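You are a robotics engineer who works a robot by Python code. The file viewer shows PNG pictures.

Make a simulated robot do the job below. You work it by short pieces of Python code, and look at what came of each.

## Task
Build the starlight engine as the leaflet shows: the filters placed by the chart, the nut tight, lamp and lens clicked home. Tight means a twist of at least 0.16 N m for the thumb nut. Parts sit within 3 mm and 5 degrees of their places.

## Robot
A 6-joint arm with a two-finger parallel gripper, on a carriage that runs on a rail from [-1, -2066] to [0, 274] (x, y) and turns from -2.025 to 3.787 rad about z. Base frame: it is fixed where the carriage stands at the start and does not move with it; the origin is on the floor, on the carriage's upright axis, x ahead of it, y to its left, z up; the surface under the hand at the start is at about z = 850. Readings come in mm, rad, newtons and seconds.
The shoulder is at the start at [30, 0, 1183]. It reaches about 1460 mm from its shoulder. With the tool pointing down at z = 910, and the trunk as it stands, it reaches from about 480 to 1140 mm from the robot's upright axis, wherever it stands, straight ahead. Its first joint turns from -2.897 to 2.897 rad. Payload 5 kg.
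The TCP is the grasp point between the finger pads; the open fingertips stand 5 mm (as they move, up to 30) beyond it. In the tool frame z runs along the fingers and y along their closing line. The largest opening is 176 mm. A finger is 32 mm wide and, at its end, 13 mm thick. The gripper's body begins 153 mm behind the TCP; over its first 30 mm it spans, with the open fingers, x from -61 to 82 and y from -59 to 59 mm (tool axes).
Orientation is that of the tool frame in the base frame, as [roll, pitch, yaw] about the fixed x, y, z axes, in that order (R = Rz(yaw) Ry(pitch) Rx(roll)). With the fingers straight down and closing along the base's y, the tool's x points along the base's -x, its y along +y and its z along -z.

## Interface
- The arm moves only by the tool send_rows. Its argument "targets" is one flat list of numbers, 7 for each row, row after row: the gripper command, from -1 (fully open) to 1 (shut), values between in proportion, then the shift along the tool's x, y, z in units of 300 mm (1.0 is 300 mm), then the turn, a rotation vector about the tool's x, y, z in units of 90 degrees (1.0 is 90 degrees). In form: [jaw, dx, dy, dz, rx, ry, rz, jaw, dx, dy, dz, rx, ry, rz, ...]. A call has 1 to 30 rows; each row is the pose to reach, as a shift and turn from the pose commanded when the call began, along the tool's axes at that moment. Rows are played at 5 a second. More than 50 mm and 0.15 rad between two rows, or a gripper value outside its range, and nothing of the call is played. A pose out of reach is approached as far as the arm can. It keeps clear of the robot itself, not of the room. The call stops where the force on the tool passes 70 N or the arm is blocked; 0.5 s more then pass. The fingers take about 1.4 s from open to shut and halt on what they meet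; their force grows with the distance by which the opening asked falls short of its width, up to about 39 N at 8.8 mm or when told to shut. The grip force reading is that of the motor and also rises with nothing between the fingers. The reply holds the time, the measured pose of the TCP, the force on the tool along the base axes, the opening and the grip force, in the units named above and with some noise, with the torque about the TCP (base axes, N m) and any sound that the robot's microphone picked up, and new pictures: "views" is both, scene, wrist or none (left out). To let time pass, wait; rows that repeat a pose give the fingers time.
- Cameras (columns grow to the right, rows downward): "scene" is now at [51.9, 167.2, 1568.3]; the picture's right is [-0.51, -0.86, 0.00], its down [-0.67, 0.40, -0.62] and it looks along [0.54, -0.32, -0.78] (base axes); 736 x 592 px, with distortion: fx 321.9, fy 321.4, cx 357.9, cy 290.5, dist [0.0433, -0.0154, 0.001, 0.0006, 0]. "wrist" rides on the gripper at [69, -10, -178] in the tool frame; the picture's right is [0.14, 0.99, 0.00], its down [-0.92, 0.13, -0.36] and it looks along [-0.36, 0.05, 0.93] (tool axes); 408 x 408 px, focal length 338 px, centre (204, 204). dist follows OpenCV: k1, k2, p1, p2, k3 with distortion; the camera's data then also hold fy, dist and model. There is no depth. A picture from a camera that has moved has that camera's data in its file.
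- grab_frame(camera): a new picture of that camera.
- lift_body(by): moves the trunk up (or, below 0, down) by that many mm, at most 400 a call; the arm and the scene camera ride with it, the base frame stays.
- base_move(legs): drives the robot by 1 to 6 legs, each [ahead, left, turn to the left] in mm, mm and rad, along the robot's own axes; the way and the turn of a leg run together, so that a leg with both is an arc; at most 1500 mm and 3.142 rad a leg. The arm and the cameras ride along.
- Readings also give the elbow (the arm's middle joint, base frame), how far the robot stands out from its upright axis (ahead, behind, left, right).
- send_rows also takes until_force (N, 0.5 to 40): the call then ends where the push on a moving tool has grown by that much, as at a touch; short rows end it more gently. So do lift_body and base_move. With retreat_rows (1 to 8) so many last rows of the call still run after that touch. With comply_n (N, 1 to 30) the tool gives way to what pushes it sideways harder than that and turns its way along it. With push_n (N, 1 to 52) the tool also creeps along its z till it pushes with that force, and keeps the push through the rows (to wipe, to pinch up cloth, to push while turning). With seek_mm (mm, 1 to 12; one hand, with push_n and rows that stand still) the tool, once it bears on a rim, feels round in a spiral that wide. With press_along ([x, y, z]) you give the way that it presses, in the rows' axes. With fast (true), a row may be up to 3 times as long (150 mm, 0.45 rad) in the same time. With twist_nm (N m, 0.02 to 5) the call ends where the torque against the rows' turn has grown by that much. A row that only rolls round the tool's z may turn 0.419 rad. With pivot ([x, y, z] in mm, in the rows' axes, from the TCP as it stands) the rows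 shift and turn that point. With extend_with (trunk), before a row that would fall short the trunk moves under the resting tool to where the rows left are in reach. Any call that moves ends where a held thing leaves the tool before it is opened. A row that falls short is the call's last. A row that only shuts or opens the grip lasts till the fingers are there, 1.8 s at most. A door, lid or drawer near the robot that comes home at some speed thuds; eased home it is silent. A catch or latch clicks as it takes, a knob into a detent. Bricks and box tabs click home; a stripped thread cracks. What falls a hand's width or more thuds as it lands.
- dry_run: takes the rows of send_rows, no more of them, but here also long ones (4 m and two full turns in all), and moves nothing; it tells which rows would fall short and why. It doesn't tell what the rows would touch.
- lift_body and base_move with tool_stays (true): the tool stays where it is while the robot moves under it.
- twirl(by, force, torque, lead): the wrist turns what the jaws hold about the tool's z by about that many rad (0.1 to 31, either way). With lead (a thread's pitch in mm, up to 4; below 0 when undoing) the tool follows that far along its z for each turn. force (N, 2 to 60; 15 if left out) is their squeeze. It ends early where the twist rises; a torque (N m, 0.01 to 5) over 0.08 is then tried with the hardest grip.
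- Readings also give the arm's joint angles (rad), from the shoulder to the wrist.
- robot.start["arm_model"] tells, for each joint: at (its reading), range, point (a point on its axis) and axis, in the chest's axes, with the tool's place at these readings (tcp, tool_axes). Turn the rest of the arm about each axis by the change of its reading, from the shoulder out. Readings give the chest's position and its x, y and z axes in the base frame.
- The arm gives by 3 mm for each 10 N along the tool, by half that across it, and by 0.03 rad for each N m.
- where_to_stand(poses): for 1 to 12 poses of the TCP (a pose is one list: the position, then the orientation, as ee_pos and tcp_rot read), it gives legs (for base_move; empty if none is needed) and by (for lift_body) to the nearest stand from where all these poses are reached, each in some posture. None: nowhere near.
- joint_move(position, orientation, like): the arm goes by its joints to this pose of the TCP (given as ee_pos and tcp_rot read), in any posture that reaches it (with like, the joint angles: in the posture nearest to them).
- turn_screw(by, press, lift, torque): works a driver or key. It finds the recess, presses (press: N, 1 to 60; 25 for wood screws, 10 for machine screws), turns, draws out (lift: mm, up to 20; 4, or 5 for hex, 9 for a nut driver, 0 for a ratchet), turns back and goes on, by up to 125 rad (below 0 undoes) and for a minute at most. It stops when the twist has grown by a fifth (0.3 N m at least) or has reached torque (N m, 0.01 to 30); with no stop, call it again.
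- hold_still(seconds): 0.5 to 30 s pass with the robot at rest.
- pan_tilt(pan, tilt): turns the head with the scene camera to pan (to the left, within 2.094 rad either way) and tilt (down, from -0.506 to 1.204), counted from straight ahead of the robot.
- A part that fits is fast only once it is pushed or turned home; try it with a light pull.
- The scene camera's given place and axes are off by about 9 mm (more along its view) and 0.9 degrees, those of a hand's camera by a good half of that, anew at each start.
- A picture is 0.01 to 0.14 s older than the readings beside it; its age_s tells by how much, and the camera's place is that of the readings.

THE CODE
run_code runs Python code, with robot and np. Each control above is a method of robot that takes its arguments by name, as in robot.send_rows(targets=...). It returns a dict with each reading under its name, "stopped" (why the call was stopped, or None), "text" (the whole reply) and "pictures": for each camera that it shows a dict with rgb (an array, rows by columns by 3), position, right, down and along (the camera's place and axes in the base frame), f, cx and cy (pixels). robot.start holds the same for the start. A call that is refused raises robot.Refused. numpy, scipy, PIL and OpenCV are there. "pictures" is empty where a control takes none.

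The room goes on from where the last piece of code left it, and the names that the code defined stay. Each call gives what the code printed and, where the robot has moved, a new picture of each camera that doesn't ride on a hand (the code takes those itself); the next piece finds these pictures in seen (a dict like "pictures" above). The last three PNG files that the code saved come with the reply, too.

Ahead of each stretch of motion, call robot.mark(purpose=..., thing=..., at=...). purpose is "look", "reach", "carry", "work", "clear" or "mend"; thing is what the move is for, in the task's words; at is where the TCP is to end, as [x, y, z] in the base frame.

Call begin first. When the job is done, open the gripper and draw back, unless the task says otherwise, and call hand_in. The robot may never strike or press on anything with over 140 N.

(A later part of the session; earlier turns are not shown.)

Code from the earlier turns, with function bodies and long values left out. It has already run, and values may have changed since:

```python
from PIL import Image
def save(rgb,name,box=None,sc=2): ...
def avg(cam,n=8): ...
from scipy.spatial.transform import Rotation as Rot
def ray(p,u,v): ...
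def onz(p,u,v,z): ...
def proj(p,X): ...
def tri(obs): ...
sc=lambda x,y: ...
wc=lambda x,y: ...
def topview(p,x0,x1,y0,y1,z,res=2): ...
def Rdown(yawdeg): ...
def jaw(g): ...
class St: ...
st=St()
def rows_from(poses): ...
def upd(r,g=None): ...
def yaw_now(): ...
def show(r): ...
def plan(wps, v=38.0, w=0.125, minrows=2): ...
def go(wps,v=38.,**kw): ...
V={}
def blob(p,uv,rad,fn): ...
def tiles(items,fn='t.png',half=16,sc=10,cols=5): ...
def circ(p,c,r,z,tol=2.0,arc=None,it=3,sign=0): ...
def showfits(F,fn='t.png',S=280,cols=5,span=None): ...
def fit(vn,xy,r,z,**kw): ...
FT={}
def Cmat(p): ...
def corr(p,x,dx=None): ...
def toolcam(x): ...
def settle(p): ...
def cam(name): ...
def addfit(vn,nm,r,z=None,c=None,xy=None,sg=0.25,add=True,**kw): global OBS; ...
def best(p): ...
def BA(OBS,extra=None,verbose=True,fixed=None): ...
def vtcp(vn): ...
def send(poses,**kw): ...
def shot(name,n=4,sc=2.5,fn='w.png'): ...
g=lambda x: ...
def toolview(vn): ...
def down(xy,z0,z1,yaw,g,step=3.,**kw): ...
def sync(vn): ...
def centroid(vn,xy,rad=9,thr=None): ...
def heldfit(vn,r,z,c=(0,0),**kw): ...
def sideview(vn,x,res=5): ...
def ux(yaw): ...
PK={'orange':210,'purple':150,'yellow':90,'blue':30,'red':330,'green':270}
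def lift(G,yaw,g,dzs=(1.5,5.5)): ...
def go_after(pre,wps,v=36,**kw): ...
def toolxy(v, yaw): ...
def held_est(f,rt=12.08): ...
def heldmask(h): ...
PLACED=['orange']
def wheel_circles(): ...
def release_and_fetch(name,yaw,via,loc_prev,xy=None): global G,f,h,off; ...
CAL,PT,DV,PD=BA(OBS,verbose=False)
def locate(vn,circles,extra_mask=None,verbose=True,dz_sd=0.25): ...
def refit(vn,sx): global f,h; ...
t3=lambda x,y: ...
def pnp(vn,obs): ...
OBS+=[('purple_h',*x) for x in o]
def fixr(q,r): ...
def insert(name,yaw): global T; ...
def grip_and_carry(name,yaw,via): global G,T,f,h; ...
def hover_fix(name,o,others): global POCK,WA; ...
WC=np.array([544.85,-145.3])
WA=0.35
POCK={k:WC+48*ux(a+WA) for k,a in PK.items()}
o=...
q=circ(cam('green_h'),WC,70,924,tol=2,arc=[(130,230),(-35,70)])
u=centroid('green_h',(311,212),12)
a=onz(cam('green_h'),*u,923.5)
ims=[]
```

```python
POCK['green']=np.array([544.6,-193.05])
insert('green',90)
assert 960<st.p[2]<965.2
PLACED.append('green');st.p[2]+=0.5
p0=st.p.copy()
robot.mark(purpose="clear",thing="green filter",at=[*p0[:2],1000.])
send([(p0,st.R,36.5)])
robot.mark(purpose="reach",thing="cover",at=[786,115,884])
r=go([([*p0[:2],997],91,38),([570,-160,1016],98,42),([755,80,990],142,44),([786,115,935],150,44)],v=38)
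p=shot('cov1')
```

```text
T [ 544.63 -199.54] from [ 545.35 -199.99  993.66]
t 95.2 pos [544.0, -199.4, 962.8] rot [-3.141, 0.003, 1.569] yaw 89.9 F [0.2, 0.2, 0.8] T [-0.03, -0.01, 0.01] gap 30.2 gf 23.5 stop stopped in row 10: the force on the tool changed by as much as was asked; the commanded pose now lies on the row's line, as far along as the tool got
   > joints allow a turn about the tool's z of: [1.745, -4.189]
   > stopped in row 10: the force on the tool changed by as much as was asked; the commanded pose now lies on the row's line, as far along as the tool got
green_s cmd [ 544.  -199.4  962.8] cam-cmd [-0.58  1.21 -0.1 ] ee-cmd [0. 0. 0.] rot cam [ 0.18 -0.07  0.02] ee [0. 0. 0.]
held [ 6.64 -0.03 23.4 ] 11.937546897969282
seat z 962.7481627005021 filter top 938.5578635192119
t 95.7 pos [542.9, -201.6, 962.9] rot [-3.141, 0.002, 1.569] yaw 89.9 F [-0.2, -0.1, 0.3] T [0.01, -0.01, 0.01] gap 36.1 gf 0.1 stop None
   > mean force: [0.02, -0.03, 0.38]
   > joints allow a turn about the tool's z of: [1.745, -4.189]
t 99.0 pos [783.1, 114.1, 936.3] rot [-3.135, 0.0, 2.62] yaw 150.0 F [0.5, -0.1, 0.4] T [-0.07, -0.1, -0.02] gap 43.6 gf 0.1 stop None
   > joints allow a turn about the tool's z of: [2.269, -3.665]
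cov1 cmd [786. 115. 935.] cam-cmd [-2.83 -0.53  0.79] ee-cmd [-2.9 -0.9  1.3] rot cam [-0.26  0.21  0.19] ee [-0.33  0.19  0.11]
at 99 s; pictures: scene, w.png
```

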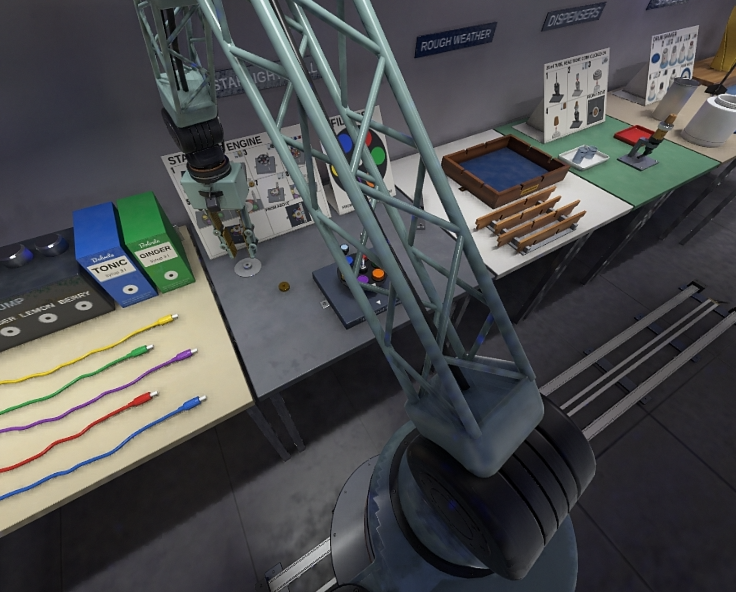

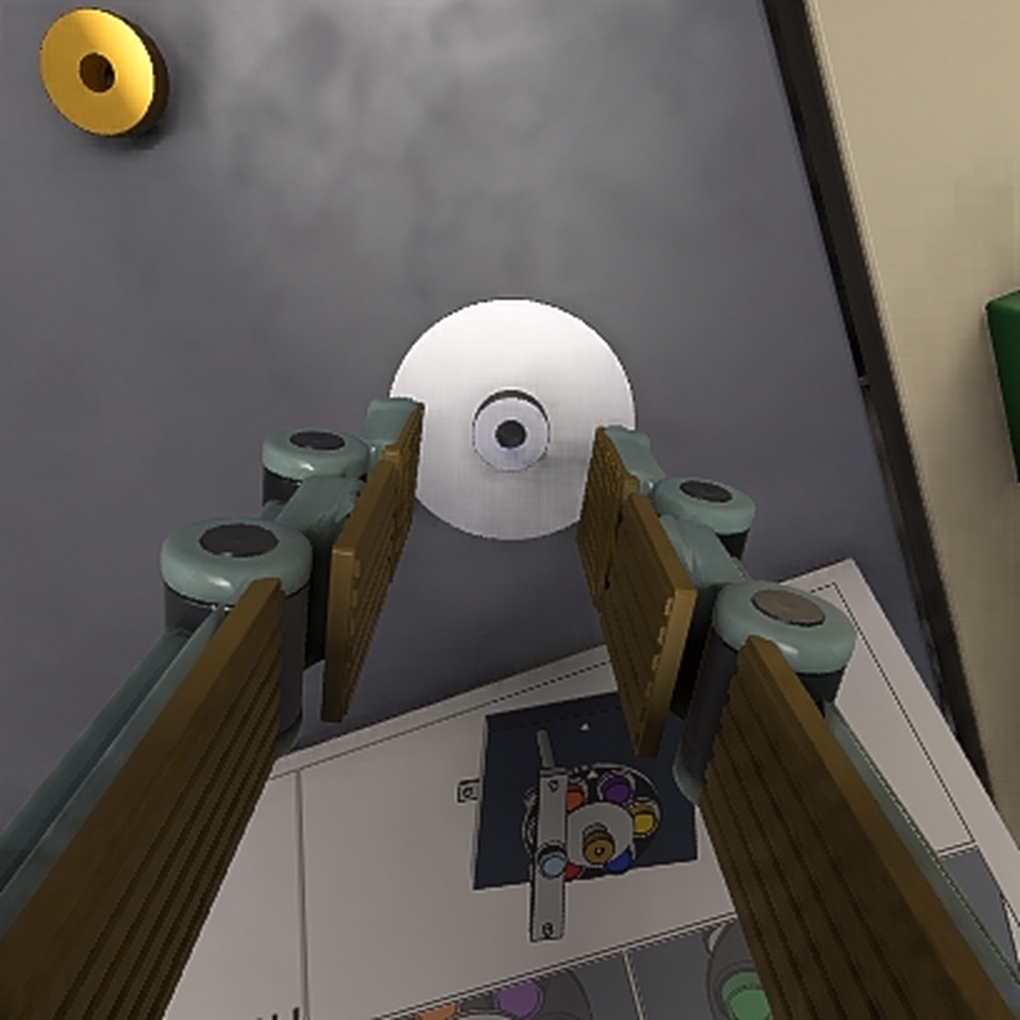

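```python
F=[addfit('cov1','covhole',4.8,z=862,xy=(511,433.5),sign=1,tol=1.2),addfit('cov1','covboss',12,z=862,xy=(511,433.5),tol=1.5,add=False),addfit('cov1','covdisc',40,z=851,xy=(512,412),sign=-1,tol=2.5,arc=[(70,225),(290,375)]),
   addfit('w1','covdisc',40,z=851,c=[786,115,851],tol=2.5,arc=[(170,380)],sg=0.5),addfit('w13','covdisc',40,z=851,c=[786,115,851],tol=2.5,arc=[(50,215)],sg=0.5),
   addfit('cov1','nut',4.3,z=862,xy=(97,73),sign=1,tol=1.2),addfit('cov1','nuto',14,z=862,xy=(97,73),sign=-1,tol=1.5,add=False)]
OBS+=[('w1','covhole',*wc(474,997),.8),('w13','covhole',*wc(934,887),.8)]
CAL,PT,DV,PD=BA(OBS,verbose=False)
for k in ['covhole','covdisc','nut','stud','postfar','postnear','lens','bhole1','orange']:print(k,PT[k])
print(CAL[:3],np.degrees(CAL[3:]),PD,vtcp('cov1')[0])
showfits(F,cols=4)
Image.fromarray(g(V['cov1']['rgb'])).crop((175,265,295,385)).rotate(180).resize((1080,1080),Image.BICUBIC).save('a.png')
```

```text
covhole [786.62 115.36 859.62]
covdisc [784.11 114.39 850.95]
nut [652.84  50.83 862.78]
stud [ 544.55 -145.33  966.28]
postfar [ 632.57 -193.32  967.44]
postnear [ 456.61 -193.53  967.97]
lens [ 693.86 -168.37  877.46]
bhole1 [ 676.65 -456.33  858.55]
orange [ 606.95 -298.08  864.26]
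[ 0.12 -1.54  0.31] [-0.27  0.51  0.13] [15.57  0.29  4.59 27.92 30.68] [783.01 114.55 936.08]
at 99 s; pictures: t.png, a.png
```

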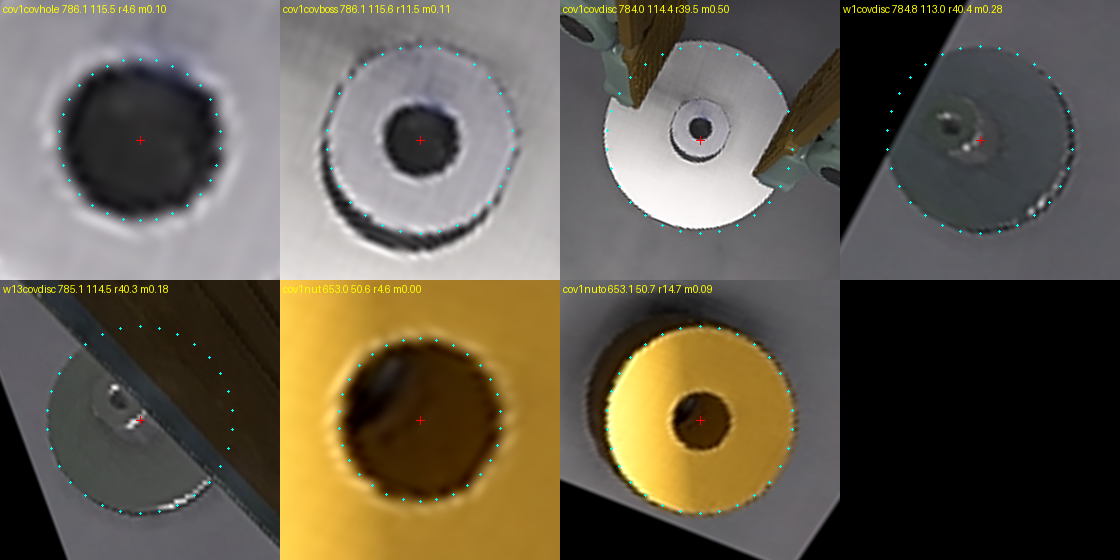

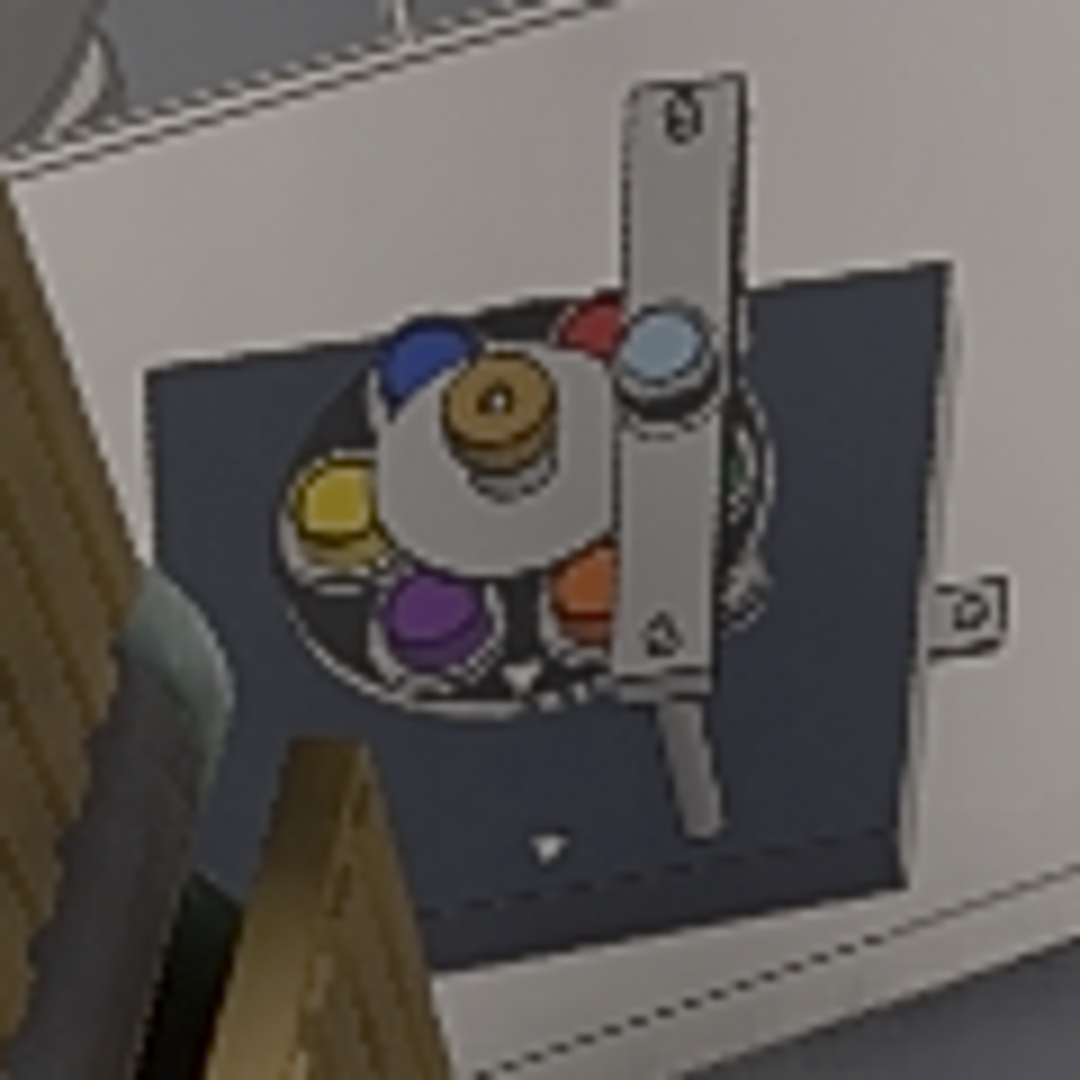

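```python
F=[addfit('cov1','covdisc',39.5,z=851,c=[786.3,115.4,851],sign=-1,tol=2.5,arc=[(70,225),(290,375)]),
   addfit('w1','covdisc',40,z=851,c=[786,113.7,851],sign=1,tol=2.,arc=[(0,30),(95,165),(310,360)],sg=0.7,add=False),addfit('w13','covdisc',40,z=851,c=[786,115,851],sign=1,tol=2.,arc=[(50,170)],sg=0.7,add=False)]
OBS=[o for o in OBS if o[1]!='covdisc']
c=F[0][1]['c']
o_,d_=ray(cam('cov1'),*FT['cov1','covhole']['uv'])
for z in (858,860,862,864): print(z,o_+d_*(z-o_[2])/d_[2], c)
for vn,xy in [('w1',(474,997)),('w13',(934,887))]:
    print(vn,[onz(cam(vn),*wc(*xy),z)[:2] for z in (858,860,862)])
F+=[('boss%d'%z,dict(p=cam('cov1'),c=np.array([*c[:2],z]),r=12,med=0)) for z in (851,860)]
showfits(F,cols=3,S=400)
save(g(V['w1']['rgb']),'a.png',(160,370,220,408),16)
```

```text
858 [787.13 115.16 858.  ] [786.42 115.46 851.  ]
860 [786.58 115.37 860.  ] [786.42 115.46 851.  ]
862 [786.04 115.58 862.  ] [786.42 115.46 851.  ]
864 [785.49 115.79 864.  ] [786.42 115.46 851.  ]
w1 [array([785.75, 116.82]), array([784.51, 114.62]), array([783.26, 112.43])]
w13 [array([787.24, 117.37]), array([785.39, 115.77]), array([783.55, 114.17])]
at 99 s; pictures: t.png, a.png
```

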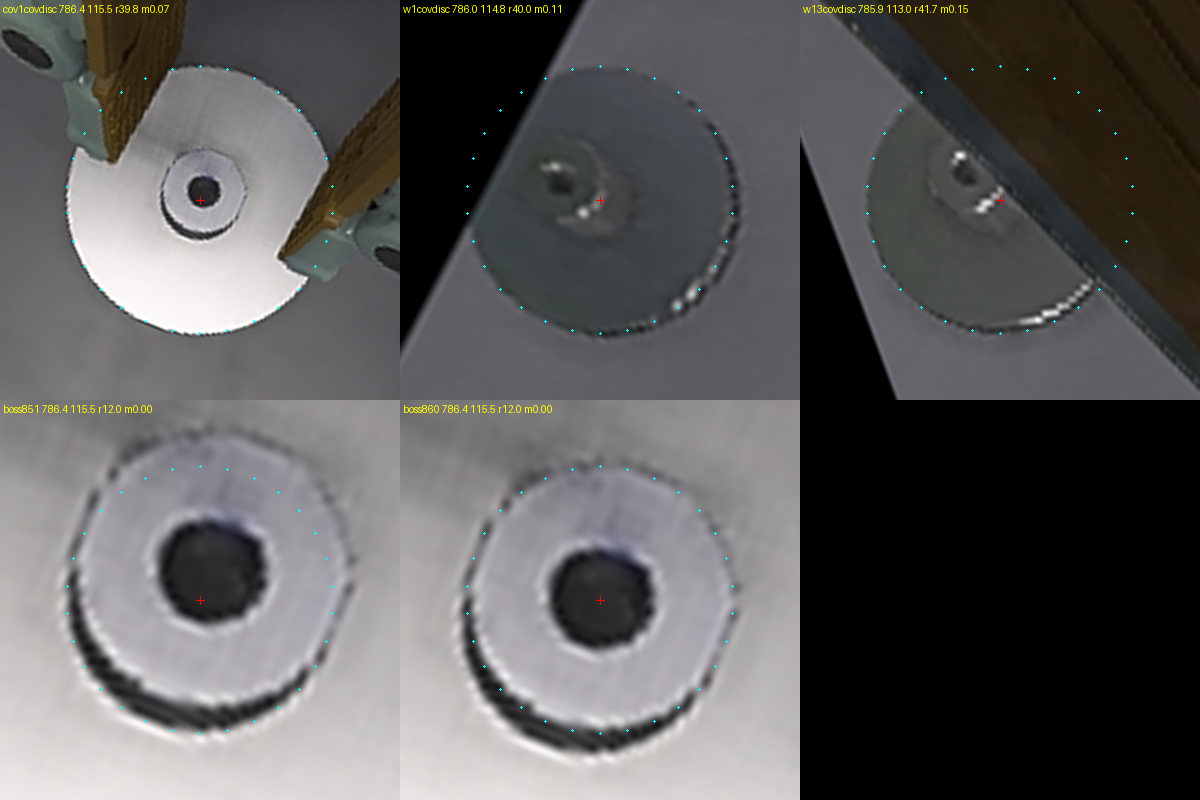

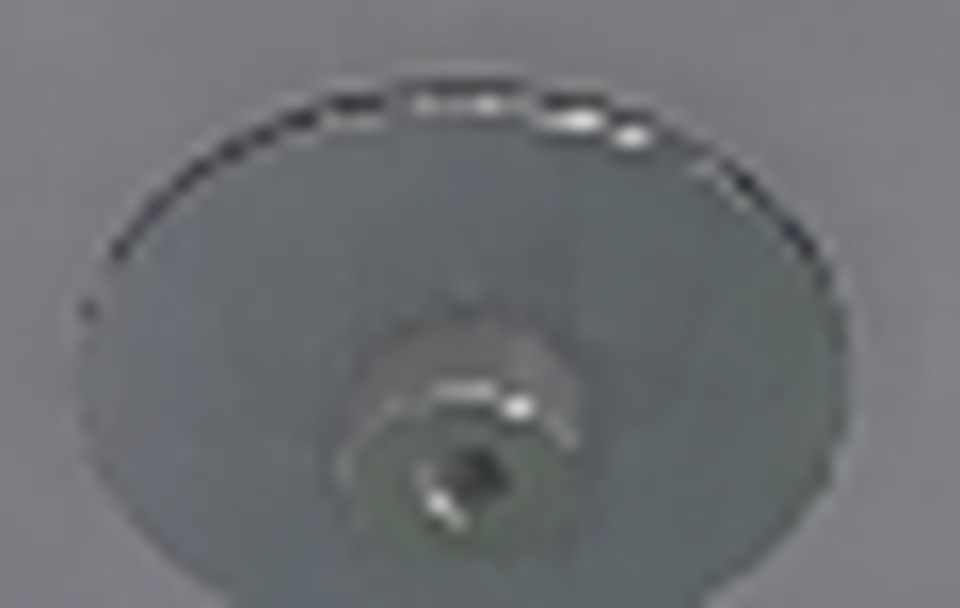

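```python
sync('cov1')
G=np.array([786.45,115.45,883.0]);yaw=150
r=send(plan([(G,yaw,36)],v=20)+[(G,Rdown(yaw),36),(G,Rdown(yaw),0),(G,Rdown(yaw),0)])
p=shot('cov2',fn='a.png')
q=heldfit('cov2',4.6,22.5,sign=1,tol=1.2);print(q['c'],q['r'])
q2=heldfit('cov2',39.9,32,sign=-1,tol=2,arc=[(-50,50)]);print(q2['c'],q2['r'])
assert 21<r['finger_gap']<26
SP=np.array([544.6,-145.25])
robot.mark(purpose="carry",thing="cover",at=[*SP,976.])
r=go_after(lift(G,yaw,0),[([778,106,945],yaw,0),([680,5,1012],yaw,0),([565,-122,1024],yaw,0),([*SP,1014],yaw,0)],v=36)
p=shot('cov3')
q=heldfit('cov3',4.6,22.5,sign=1,tol=1.2);print(q['c'],q['r'])
```

```text
t 101.2 pos [788.6, 115.2, 881.6] rot [3.132, 0.002, 2.62] yaw 150.0 F [0.1, -1.3, 2.4] T [-0.03, 0.01, 0.01] gap 23.5 gf 38.4 stop None
   > mean force: [-0.09, -0.28, 2.11]
   > joints allow a turn about the tool's z of: [2.269, -3.665]
cov2 cmd [786.45 115.45 883.  ] cam-cmd [ 2.3   1.38 -1.18] ee-cmd [ 2.15 -0.25 -1.4 ] rot cam [ 0.48 -0.29  0.05] ee [ 0.42 -0.37  0.12]
[ 0.31  0.15 22.5 ] 4.857894770819162
[ 0.79  0.01 32.  ] 39.75527779429801
t 104.9 pos [546.4, -144.7, 1011.6] rot [3.132, -0.002, 2.618] yaw 150.0 F [0.5, -0.6, -0.6] T [-0.01, 0.05, -0.01] gap 23.5 gf 38.6 stop None
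   > joints allow a turn about the tool's z of: [2.793, -3.142]
cov3 cmd [ 544.6  -145.25 1014.  ] cam-cmd [ 0.59 -0.21 -2.64] ee-cmd [ 1.8   0.55 -2.4 ] rot cam [ 0.37 -0.2   0.09] ee [ 0.53 -0.18 -0.  ]
[ 0.25  0.17 22.5 ] 4.820848399936057
at 105 s; pictures: scene, a.png, w.png
```

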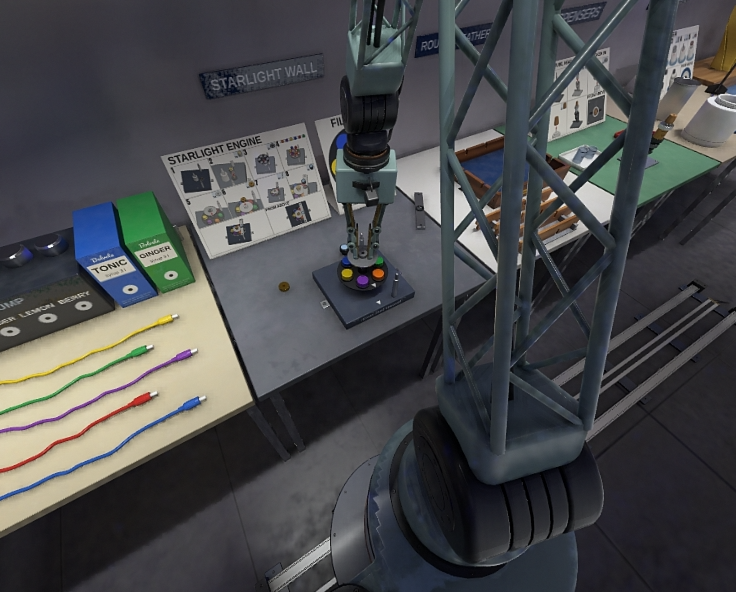

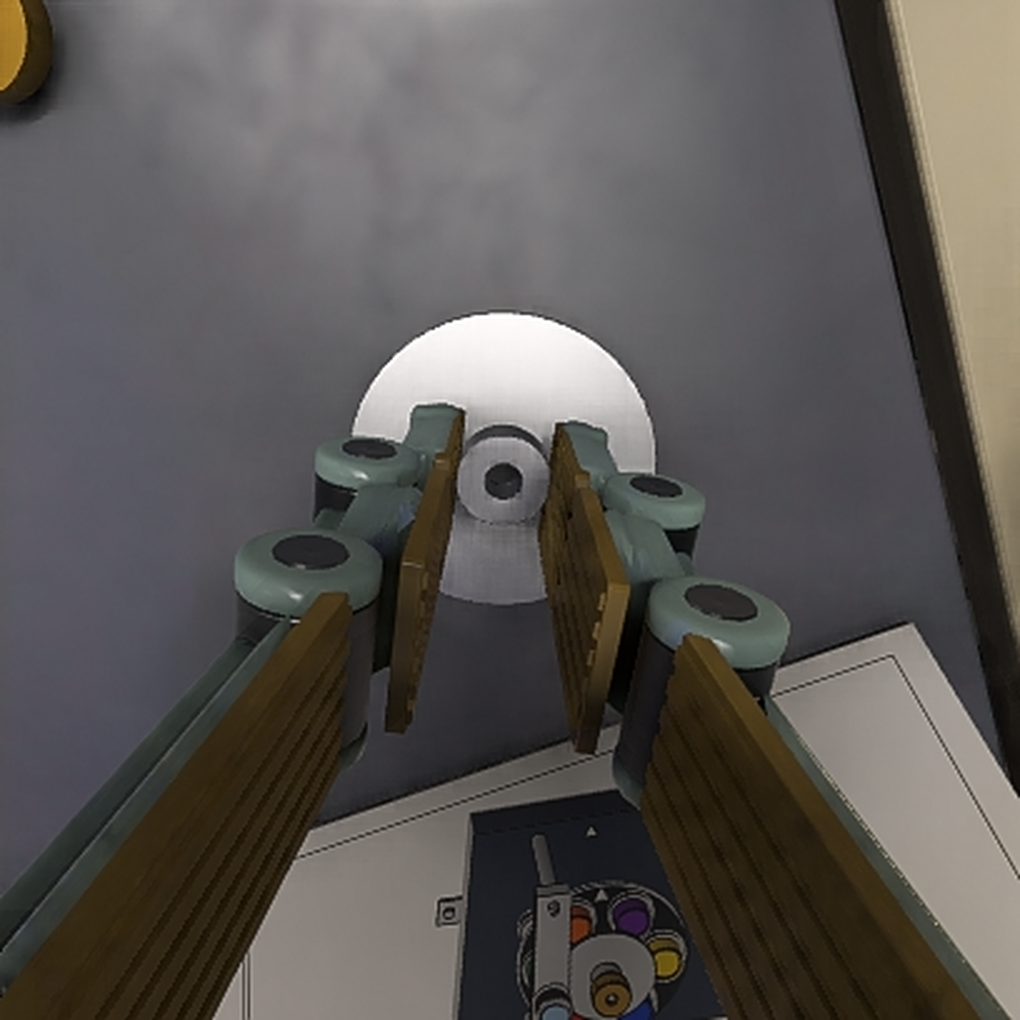

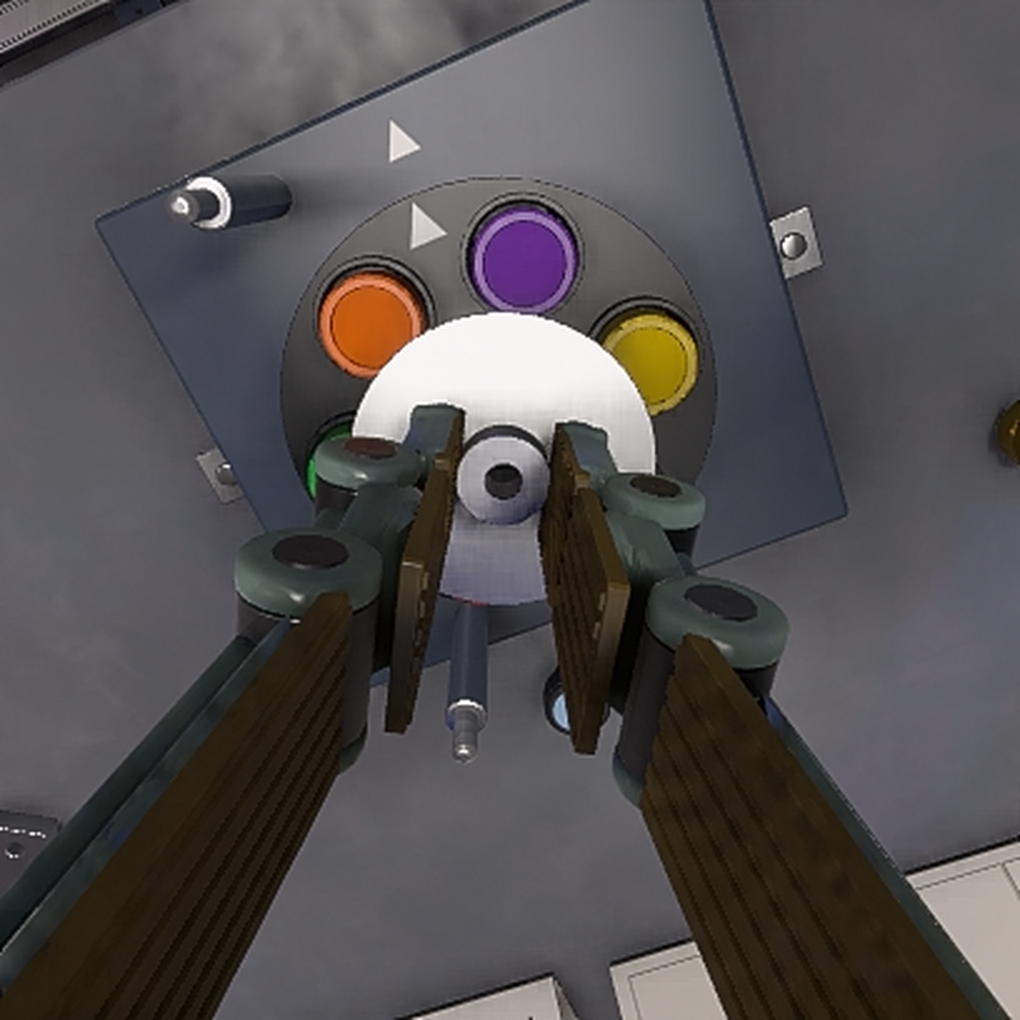

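```python
vn='cov3'
o=[('arrow',*centroid(vn,(400,144),11),.4),('NR',*wc(95,222),.8),('FL',*wc(848,515),.8),('postfar',*wc(464,751),.6),('postnear',*wc(180,206),.6),('tabL',*wc(793,245),.6),('bhole1',*wc(14,851),.8)]
DV[vn]=pnp(vn,o);OBS+=[(vn,*x) for x in o]
c3=cam(vn);F=[]
q=circ(c3,WC,70,924,tol=2,arc=[(60,240)]);print('wheel',q['c'],q['r']);F.append(('wheel',q))
for k,arc in [('purple',None),('orange',[(70,320)]),('yellow',[(0,190)])]:
    q=circ(c3,POCK[k],12.1,938.8,sign=1,tol=1.1,arc=arc);print(k,fixr(q,12.1),q['r']);F.append((k,q))
t,R=vtcp(vn)
for z in (21,22.5):
    q=circ(c3,SP,4.7,t[2]-z,sign=1,tol=1.5);print('hole',q['c'],q['r'])
F.append(('hole',q))
for z in (30.5,32):
    q=circ(c3,SP,39.9,t[2]-z,sign=-1,tol=2.5,arc=[(85,215)]);print('disc',q['c'],q['r'])
F.append(('disc',q));showfits(F,cols=3)
```

```text
pnp [ 0.86  0.25 -0.14] [ 0.02 -0.01 -0.01] res 1.0 tcp [ 546.07 -145.16 1011.22]
wheel [ 544.75 -145.11  924.  ] 70.21666609281122
purple [ 503.98 -120.76] 12.081216508774064
orange [ 503.79 -168.85] 12.152224424551571
yellow [545.27 -97.35] 12.115291711504053
hole [ 545.51 -144.55  990.22] 4.781670345116255
hole [ 546.02 -144.73  988.72] 4.819442163532804
disc [ 544.89 -144.3   980.72] 39.424508635456085
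disc [ 545.37 -144.49  979.22] 39.72221664932521
at 105 s; pictures: t.png
```

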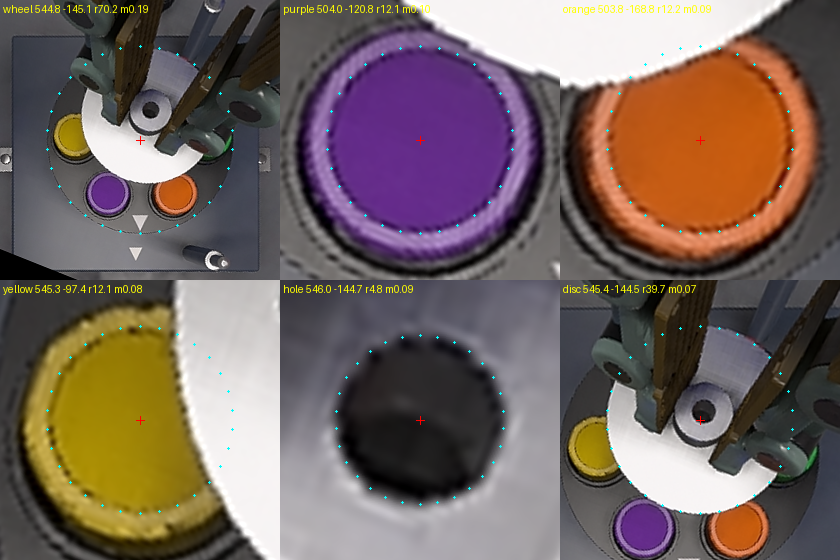

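```python
st.p=t.copy()
T=t[:2]+np.array([-0.7,-0.55])
r=send([([*T,1006],st.R,0)]+down(T,1006,968,yaw,0,step=3.2),until_force=5)
p=shot('cov4')
```

```text
t 107.9 pos [546.0, -146.3, 975.5] rot [3.132, -0.002, 2.618] yaw 150.0 F [0.8, -0.1, 0.1] T [-0.02, 0.02, 0.01] gap 23.5 gf 38.6 stop stopped in row 13: the force on the tool changed by as much as was asked; the commanded pose now lies on the row's line, as far along as the tool got
   > joints allow a turn about the tool's z of: [2.793, -3.142]
   > stopped in row 13: the force on the tool changed by as much as was asked; the commanded pose now lies on the row's line, as far along as the tool got
cov4 cmd [ 546.  -146.3  975.5] cam-cmd [-1.82  1.96 -0.43] ee-cmd [0. 0. 0.] rot cam [-0.16 -0.03  0.02] ee [0. 0. 0.]
at 108 s; pictures: scene, w.png
```

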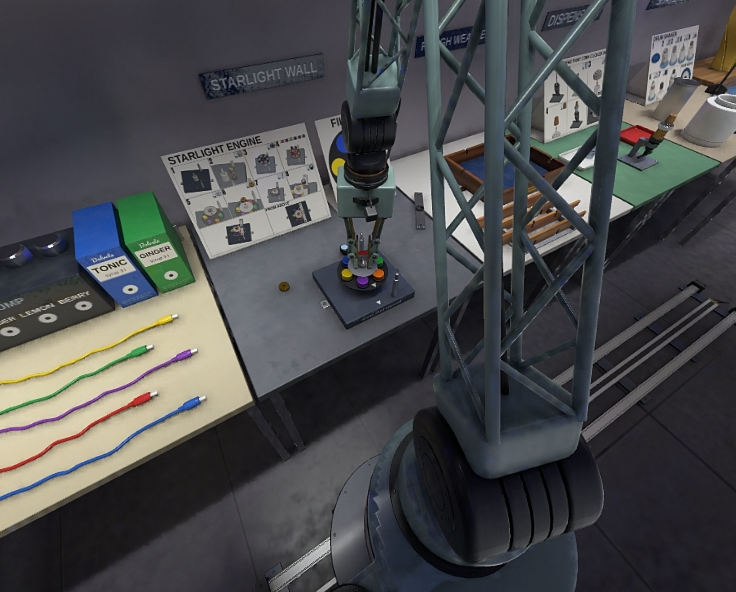

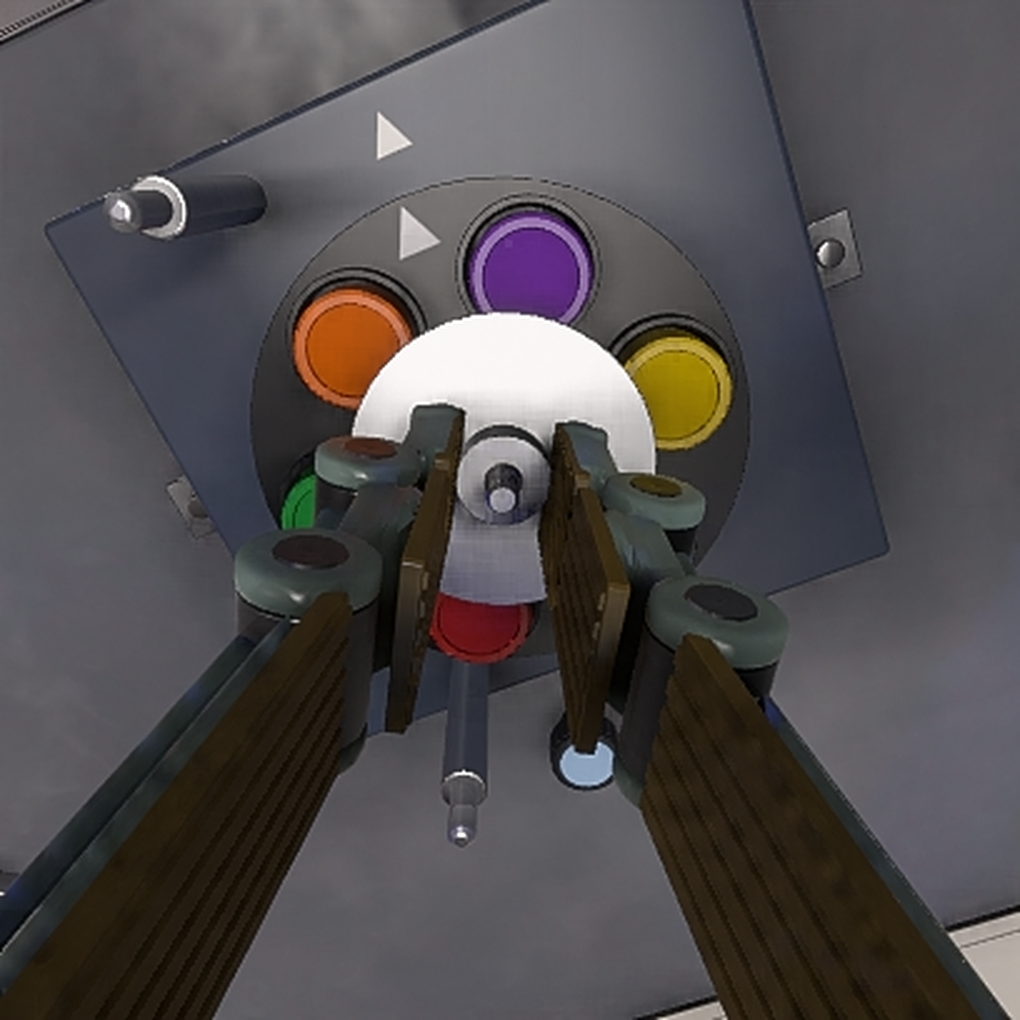

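```python
t,R=settle(V['cov4']);st.p=np.array([545.2,-145.4,975.6]);st.R=Rot.concatenate([R,V['cov4']['R']]).mean()
st.R=Rot.from_rotvec((st.R*Rdown(150).inv()).as_rotvec()*0.5)*Rdown(150)
p0=st.p.copy()
robot.mark(purpose="clear",thing="cover",at=[*p0[:2],1008.])
send([(p0,st.R,36)])
G=np.array([*PT['nut'][:2],882.5]);yaw=220
robot.mark(purpose="reach",thing="thumb nut",at=G.tolist())
r=go([([*p0[:2],1004],152,38),([565,-110,1016],163,42),([642,32,975],210,44),([*G[:2],920],yaw,44),(G,yaw,44)],v=36)
p=shot('nut1')
q=heldfit('nut1',4.6,19.7,sign=1,tol=2.2);print(q['c'],q['r'])
q2=heldfit('nut1',14.8,19.7,c=q['c'][:2],tol=1.2,arc=[(60,300)]);print(q2['c'],q2['r'])
showfits([('hole',q),('outer',q2)])
save(np.hstack([g(V[k]['rgb'][255:305,172:202]) for k in ['w18','purple_s','yellow_s','yellow_s2']]),'a.png',sc=12)
```

```text
t 108.4 pos [546.0, -146.3, 975.9] rot [3.134, -0.002, 2.618] yaw 150.0 F [-0.3, 0.0, 0.3] T [0.0, -0.01, 0.01] gap 36.4 gf 0.1 stop None
   > mean force: [0.06, 0.2, 0.76]
   > joints allow a turn about the tool's z of: [2.793, -3.142]
t 111.7 pos [653.7, 50.6, 881.6] rot [3.14, 0.002, -2.442] yaw 220.0 F [-0.5, -0.4, 0.8] T [-0.08, -0.04, 0.03] gap 43.7 gf 0.1 stop None
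   > joints allow a turn about the tool's z of: [3.665, -2.269]
nut1 cmd [652.84  50.83 882.5 ] cam-cmd [ 0.62 -0.03 -1.47] ee-cmd [ 0.86 -0.23 -0.9 ] rot cam [ 0.22 -0.15  0.01] ee [ 0.14 -0.03  0.08]
[-0.75  1.59 19.7 ] 4.6814538660198055
[-0.7  1.5 19.7] 14.812956542428601
at 112 s; pictures: scene, w.png, t.png, a.png
```

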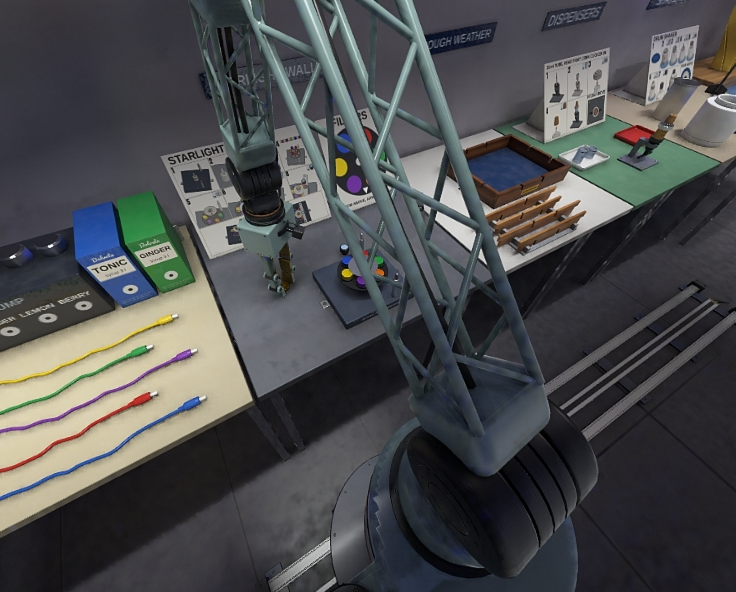

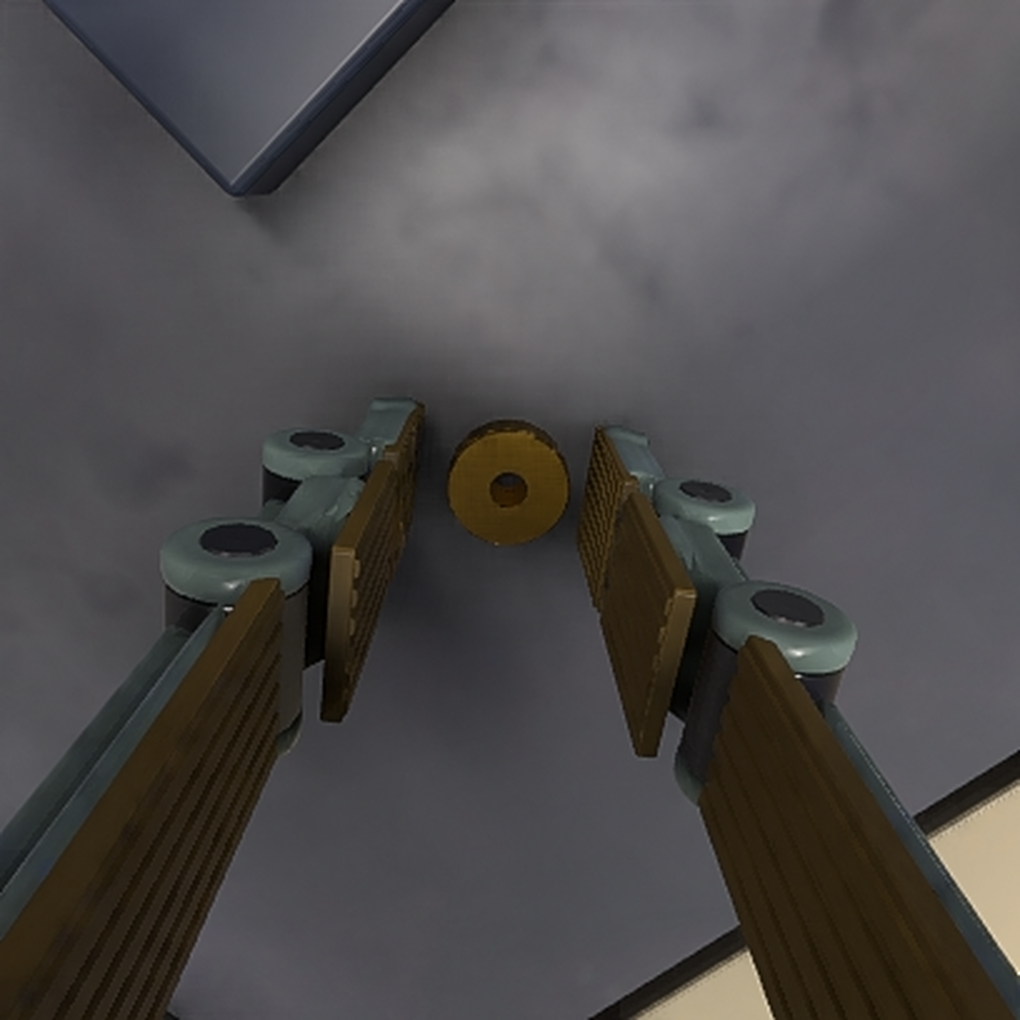

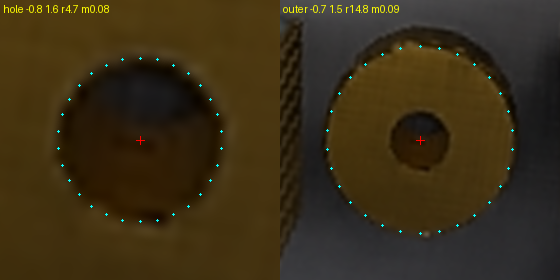

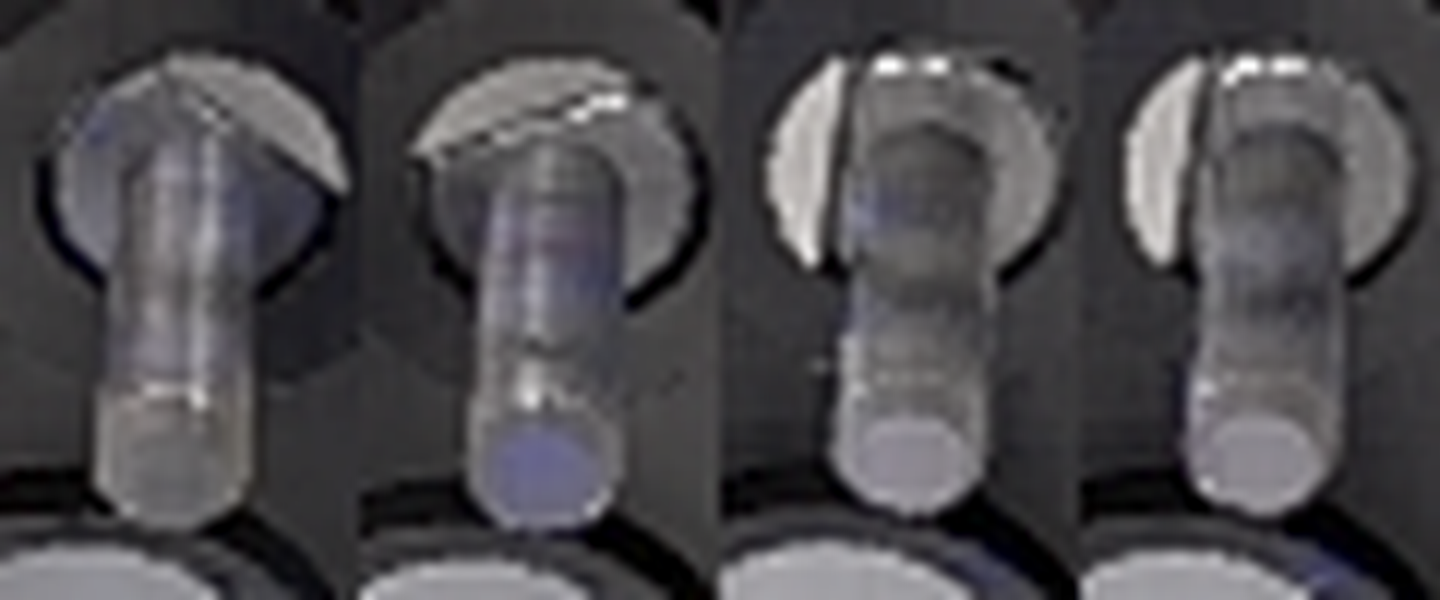

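```python
st.p=np.array([*(PT['nut'][:2]-toolxy([-0.35,1.55],yaw)),881.4])
G=np.array([*PT['nut'][:2],881.8])
r=send([(G,Rdown(yaw),38),(G,Rdown(yaw),0),(G,Rdown(yaw),0)])
p=shot('nut2',fn=None)
q=heldfit('nut2',4.6,19,sign=1,tol=1.5);print(q['c'],q['r'])
assert 26<r['finger_gap']<32
robot.mark(purpose="carry",thing="thumb nut",at=[*SP,999.])
r=go_after(lift(G,yaw,0),[([648,42,945],228,0),([600,-45,1015],262,0),([552,-132,1024],294,0),([*SP,1016],300,0)],v=36)
yaw=300
p=shot('nut3')
q=heldfit('nut3',4.6,19,sign=1,tol=1.5);print(q['c'],q['r'])
```

```text
t 112.6 pos [653.7, 51.1, 881.4] rot [3.14, 0.002, -2.442] yaw 220.0 F [0.8, 0.0, 0.0] T [-0.02, 0.0, 0.04] gap 28.9 gf 39.3 stop None
   > mean force: [-0.07, 0.04, -0.16]
   > joints allow a turn about the tool's z of: [3.665, -2.269]
nut2 cmd [652.84  50.83 881.8 ] cam-cmd [ 0.58  0.74 -1.28] ee-cmd [ 0.86  0.27 -0.4 ] rot cam [ 0.19 -0.06 -0.  ] ee [ 0.14 -0.03  0.08]
[-0.79  0.08 19.  ] 4.636944428392821
t 116.0 pos [545.8, -145.0, 1015.8] rot [-3.137, 0.003, -1.049] yaw 300.0 F [-0.1, -0.4, -0.8] T [0.01, -0.03, 0.03] gap 28.9 gf 38.6 stop None
   > joints allow a turn about the tool's z of: [5.411, -0.524]
nut3 cmd [ 544.6  -145.25 1016.  ] cam-cmd [-0.8   2.19 -0.59] ee-cmd [ 1.2   0.25 -0.2 ] rot cam [ 0.15 -0.19 -0.08] ee [ 0.28 -0.14 -0.1 ]
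[-0.54  0.1  19.  ] 4.7226070906494675
at 116 s; pictures: scene, w.png
```

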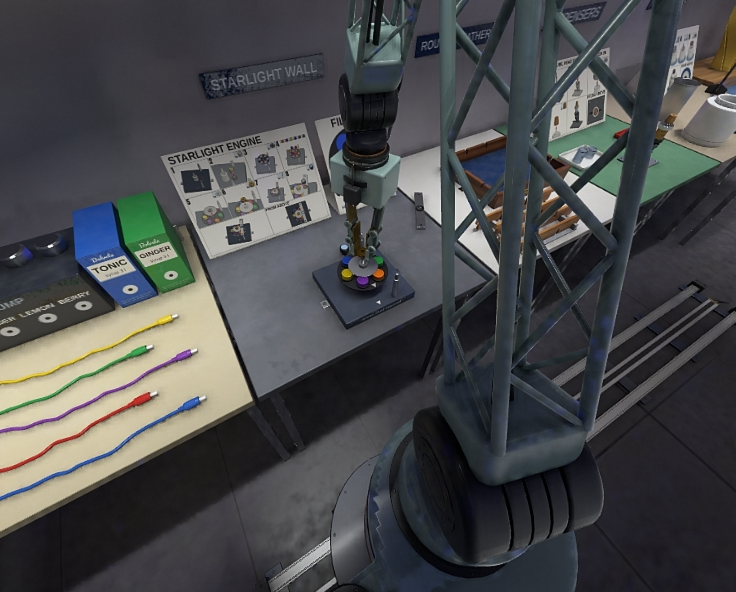

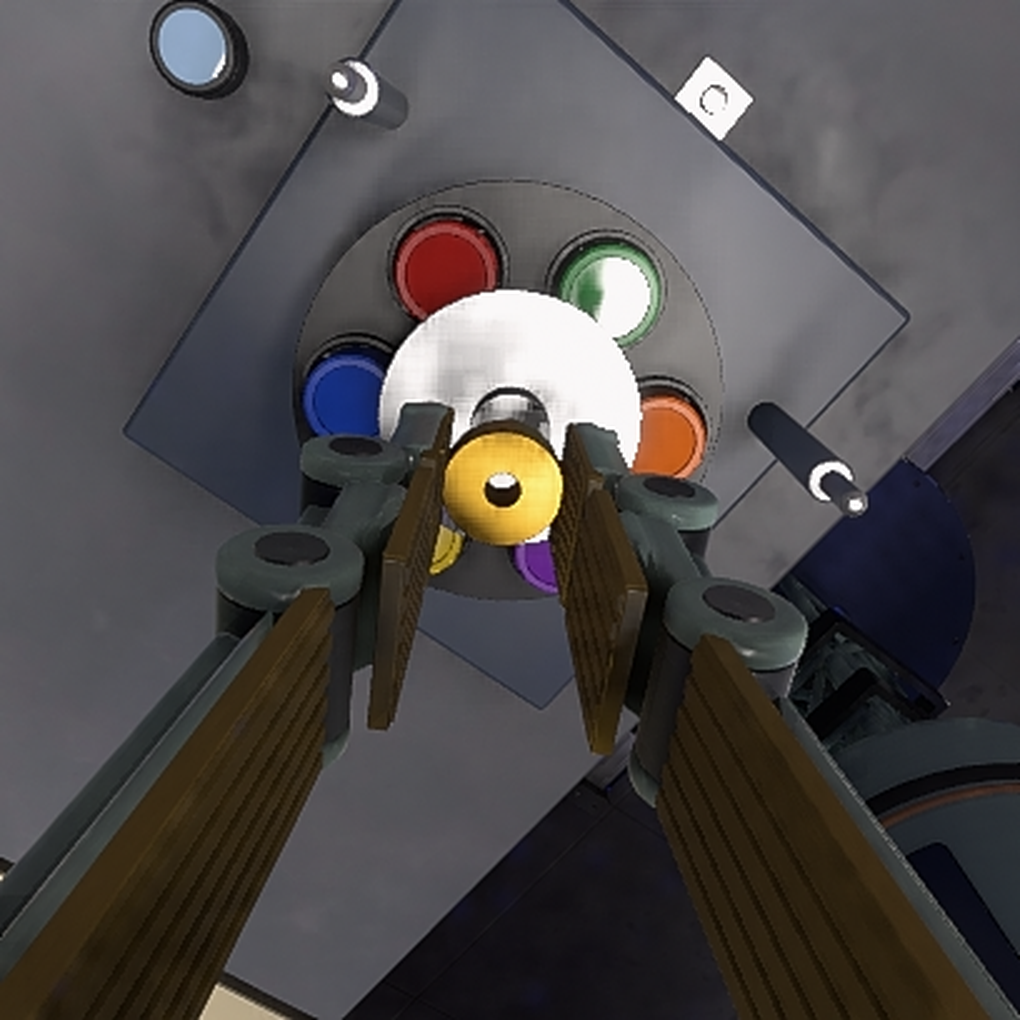

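```python
vn='nut3'
o=[('NR',*wc(911,318),.8),('FL',*wc(123,432),.8),('NL',*wc(541,711),.8),('postfar',*wc(340,79),.6),('postnear',*wc(855,504),.6),('tabR',*wc(713,99),.6)]
q=circ(cam(vn),onz(cam(vn),*wc(192,45),PT['lens'][2]),11,PT['lens'][2],sign=-1,tol=1.);o.append(('lens',*q['uv'],0.5))
DV[vn]=pnp(vn,o);OBS+=[(vn,*x) for x in o]
c3=cam(vn);F=[]
q=circ(c3,WC,70,924,tol=2,arc=[(200,400)]);print('wheel',q['c'],q['r']);F.append(('wheel',q))
q=circ(c3,WC,39.9,944,tol=2,sign=-1,arc=[(215,385)]);print('cover',q['c'],q['r']);F.append(('cover',q))
t,R=vtcp(vn)
for z in (18,19.5):
    q=circ(c3,SP,4.7,t[2]-z,sign=1,tol=2,arc=[(20,220)]);print('hole',q['c'],q['r'])
    q2=circ(c3,q['c'],14.8,t[2]-z,sign=-1,tol=1.2,arc=[(260,350),(80,170)]);print('outer',q2['c'],q2['r'])
F+=[('hole',q),('outer',q2)];showfits(F,cols=4)
```

```text
pnp [ 0.94 -0.59 -0.41] [ 0.02 -0.    0.02] res 1.2 tcp [ 544.73 -143.6  1015.01]
wheel [ 543.56 -144.76  924.  ] 70.25682973733845
cover [ 544.19 -145.92  944.  ] 39.764272670231904
hole [ 544.53 -143.29  997.01] 4.587423840821424
outer [ 544.52 -143.23  997.01] 14.79966605075539
hole [ 544.21 -142.86  995.51] 4.630647556960454
outer [ 544.2  -142.78  995.51] 14.901490948718498
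at 116 s; pictures: t.png
```

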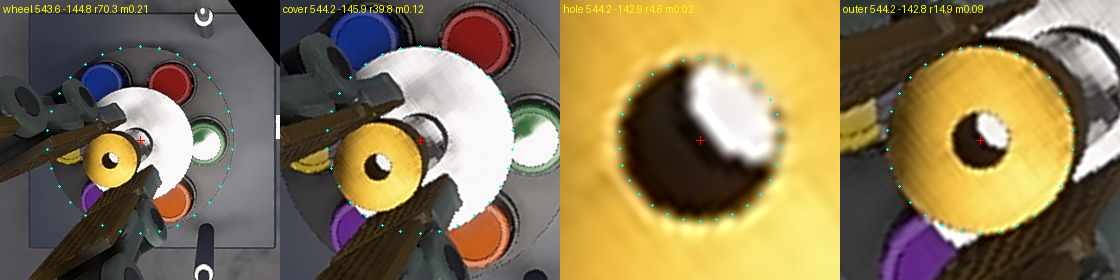

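```python
st.p=t.copy();st.R=Rot.from_rotvec(np.radians([0.1,-0.08,0]))*st.R
T=t[:2]+np.array([0.05,-2.1])
r=send([([*T,1010],Rdown(yaw),0)]+down(T,1010,988,yaw,0,step=2.2),until_force=3)
p=shot('nut4')
```

```text
t 118.3 pos [545.6, -147.2, 998.3] rot [-3.139, 0.001, -1.049] yaw 299.9 F [0.3, -0.8, -0.1] T [0.01, 0.02, -0.01] gap 28.9 gf 37.9 stop stopped in row 9: the force on the tool changed by as much as was asked; the commanded pose now lies on the row's line, as far along as the tool got
   > joints allow a turn about the tool's z of: [5.411, -0.524]
   > stopped in row 9: the force on the tool changed by as much as was asked; the commanded pose now lies on the row's line, as far along as the tool got
nut4 cmd [ 545.6 -147.2  998.3] cam-cmd [-1.54  1.82 -0.12] ee-cmd [0. 0. 0.] rot cam [-0.01 -0.08  0.03] ee [0. 0. 0.]
at 118 s; pictures: scene, w.png
```

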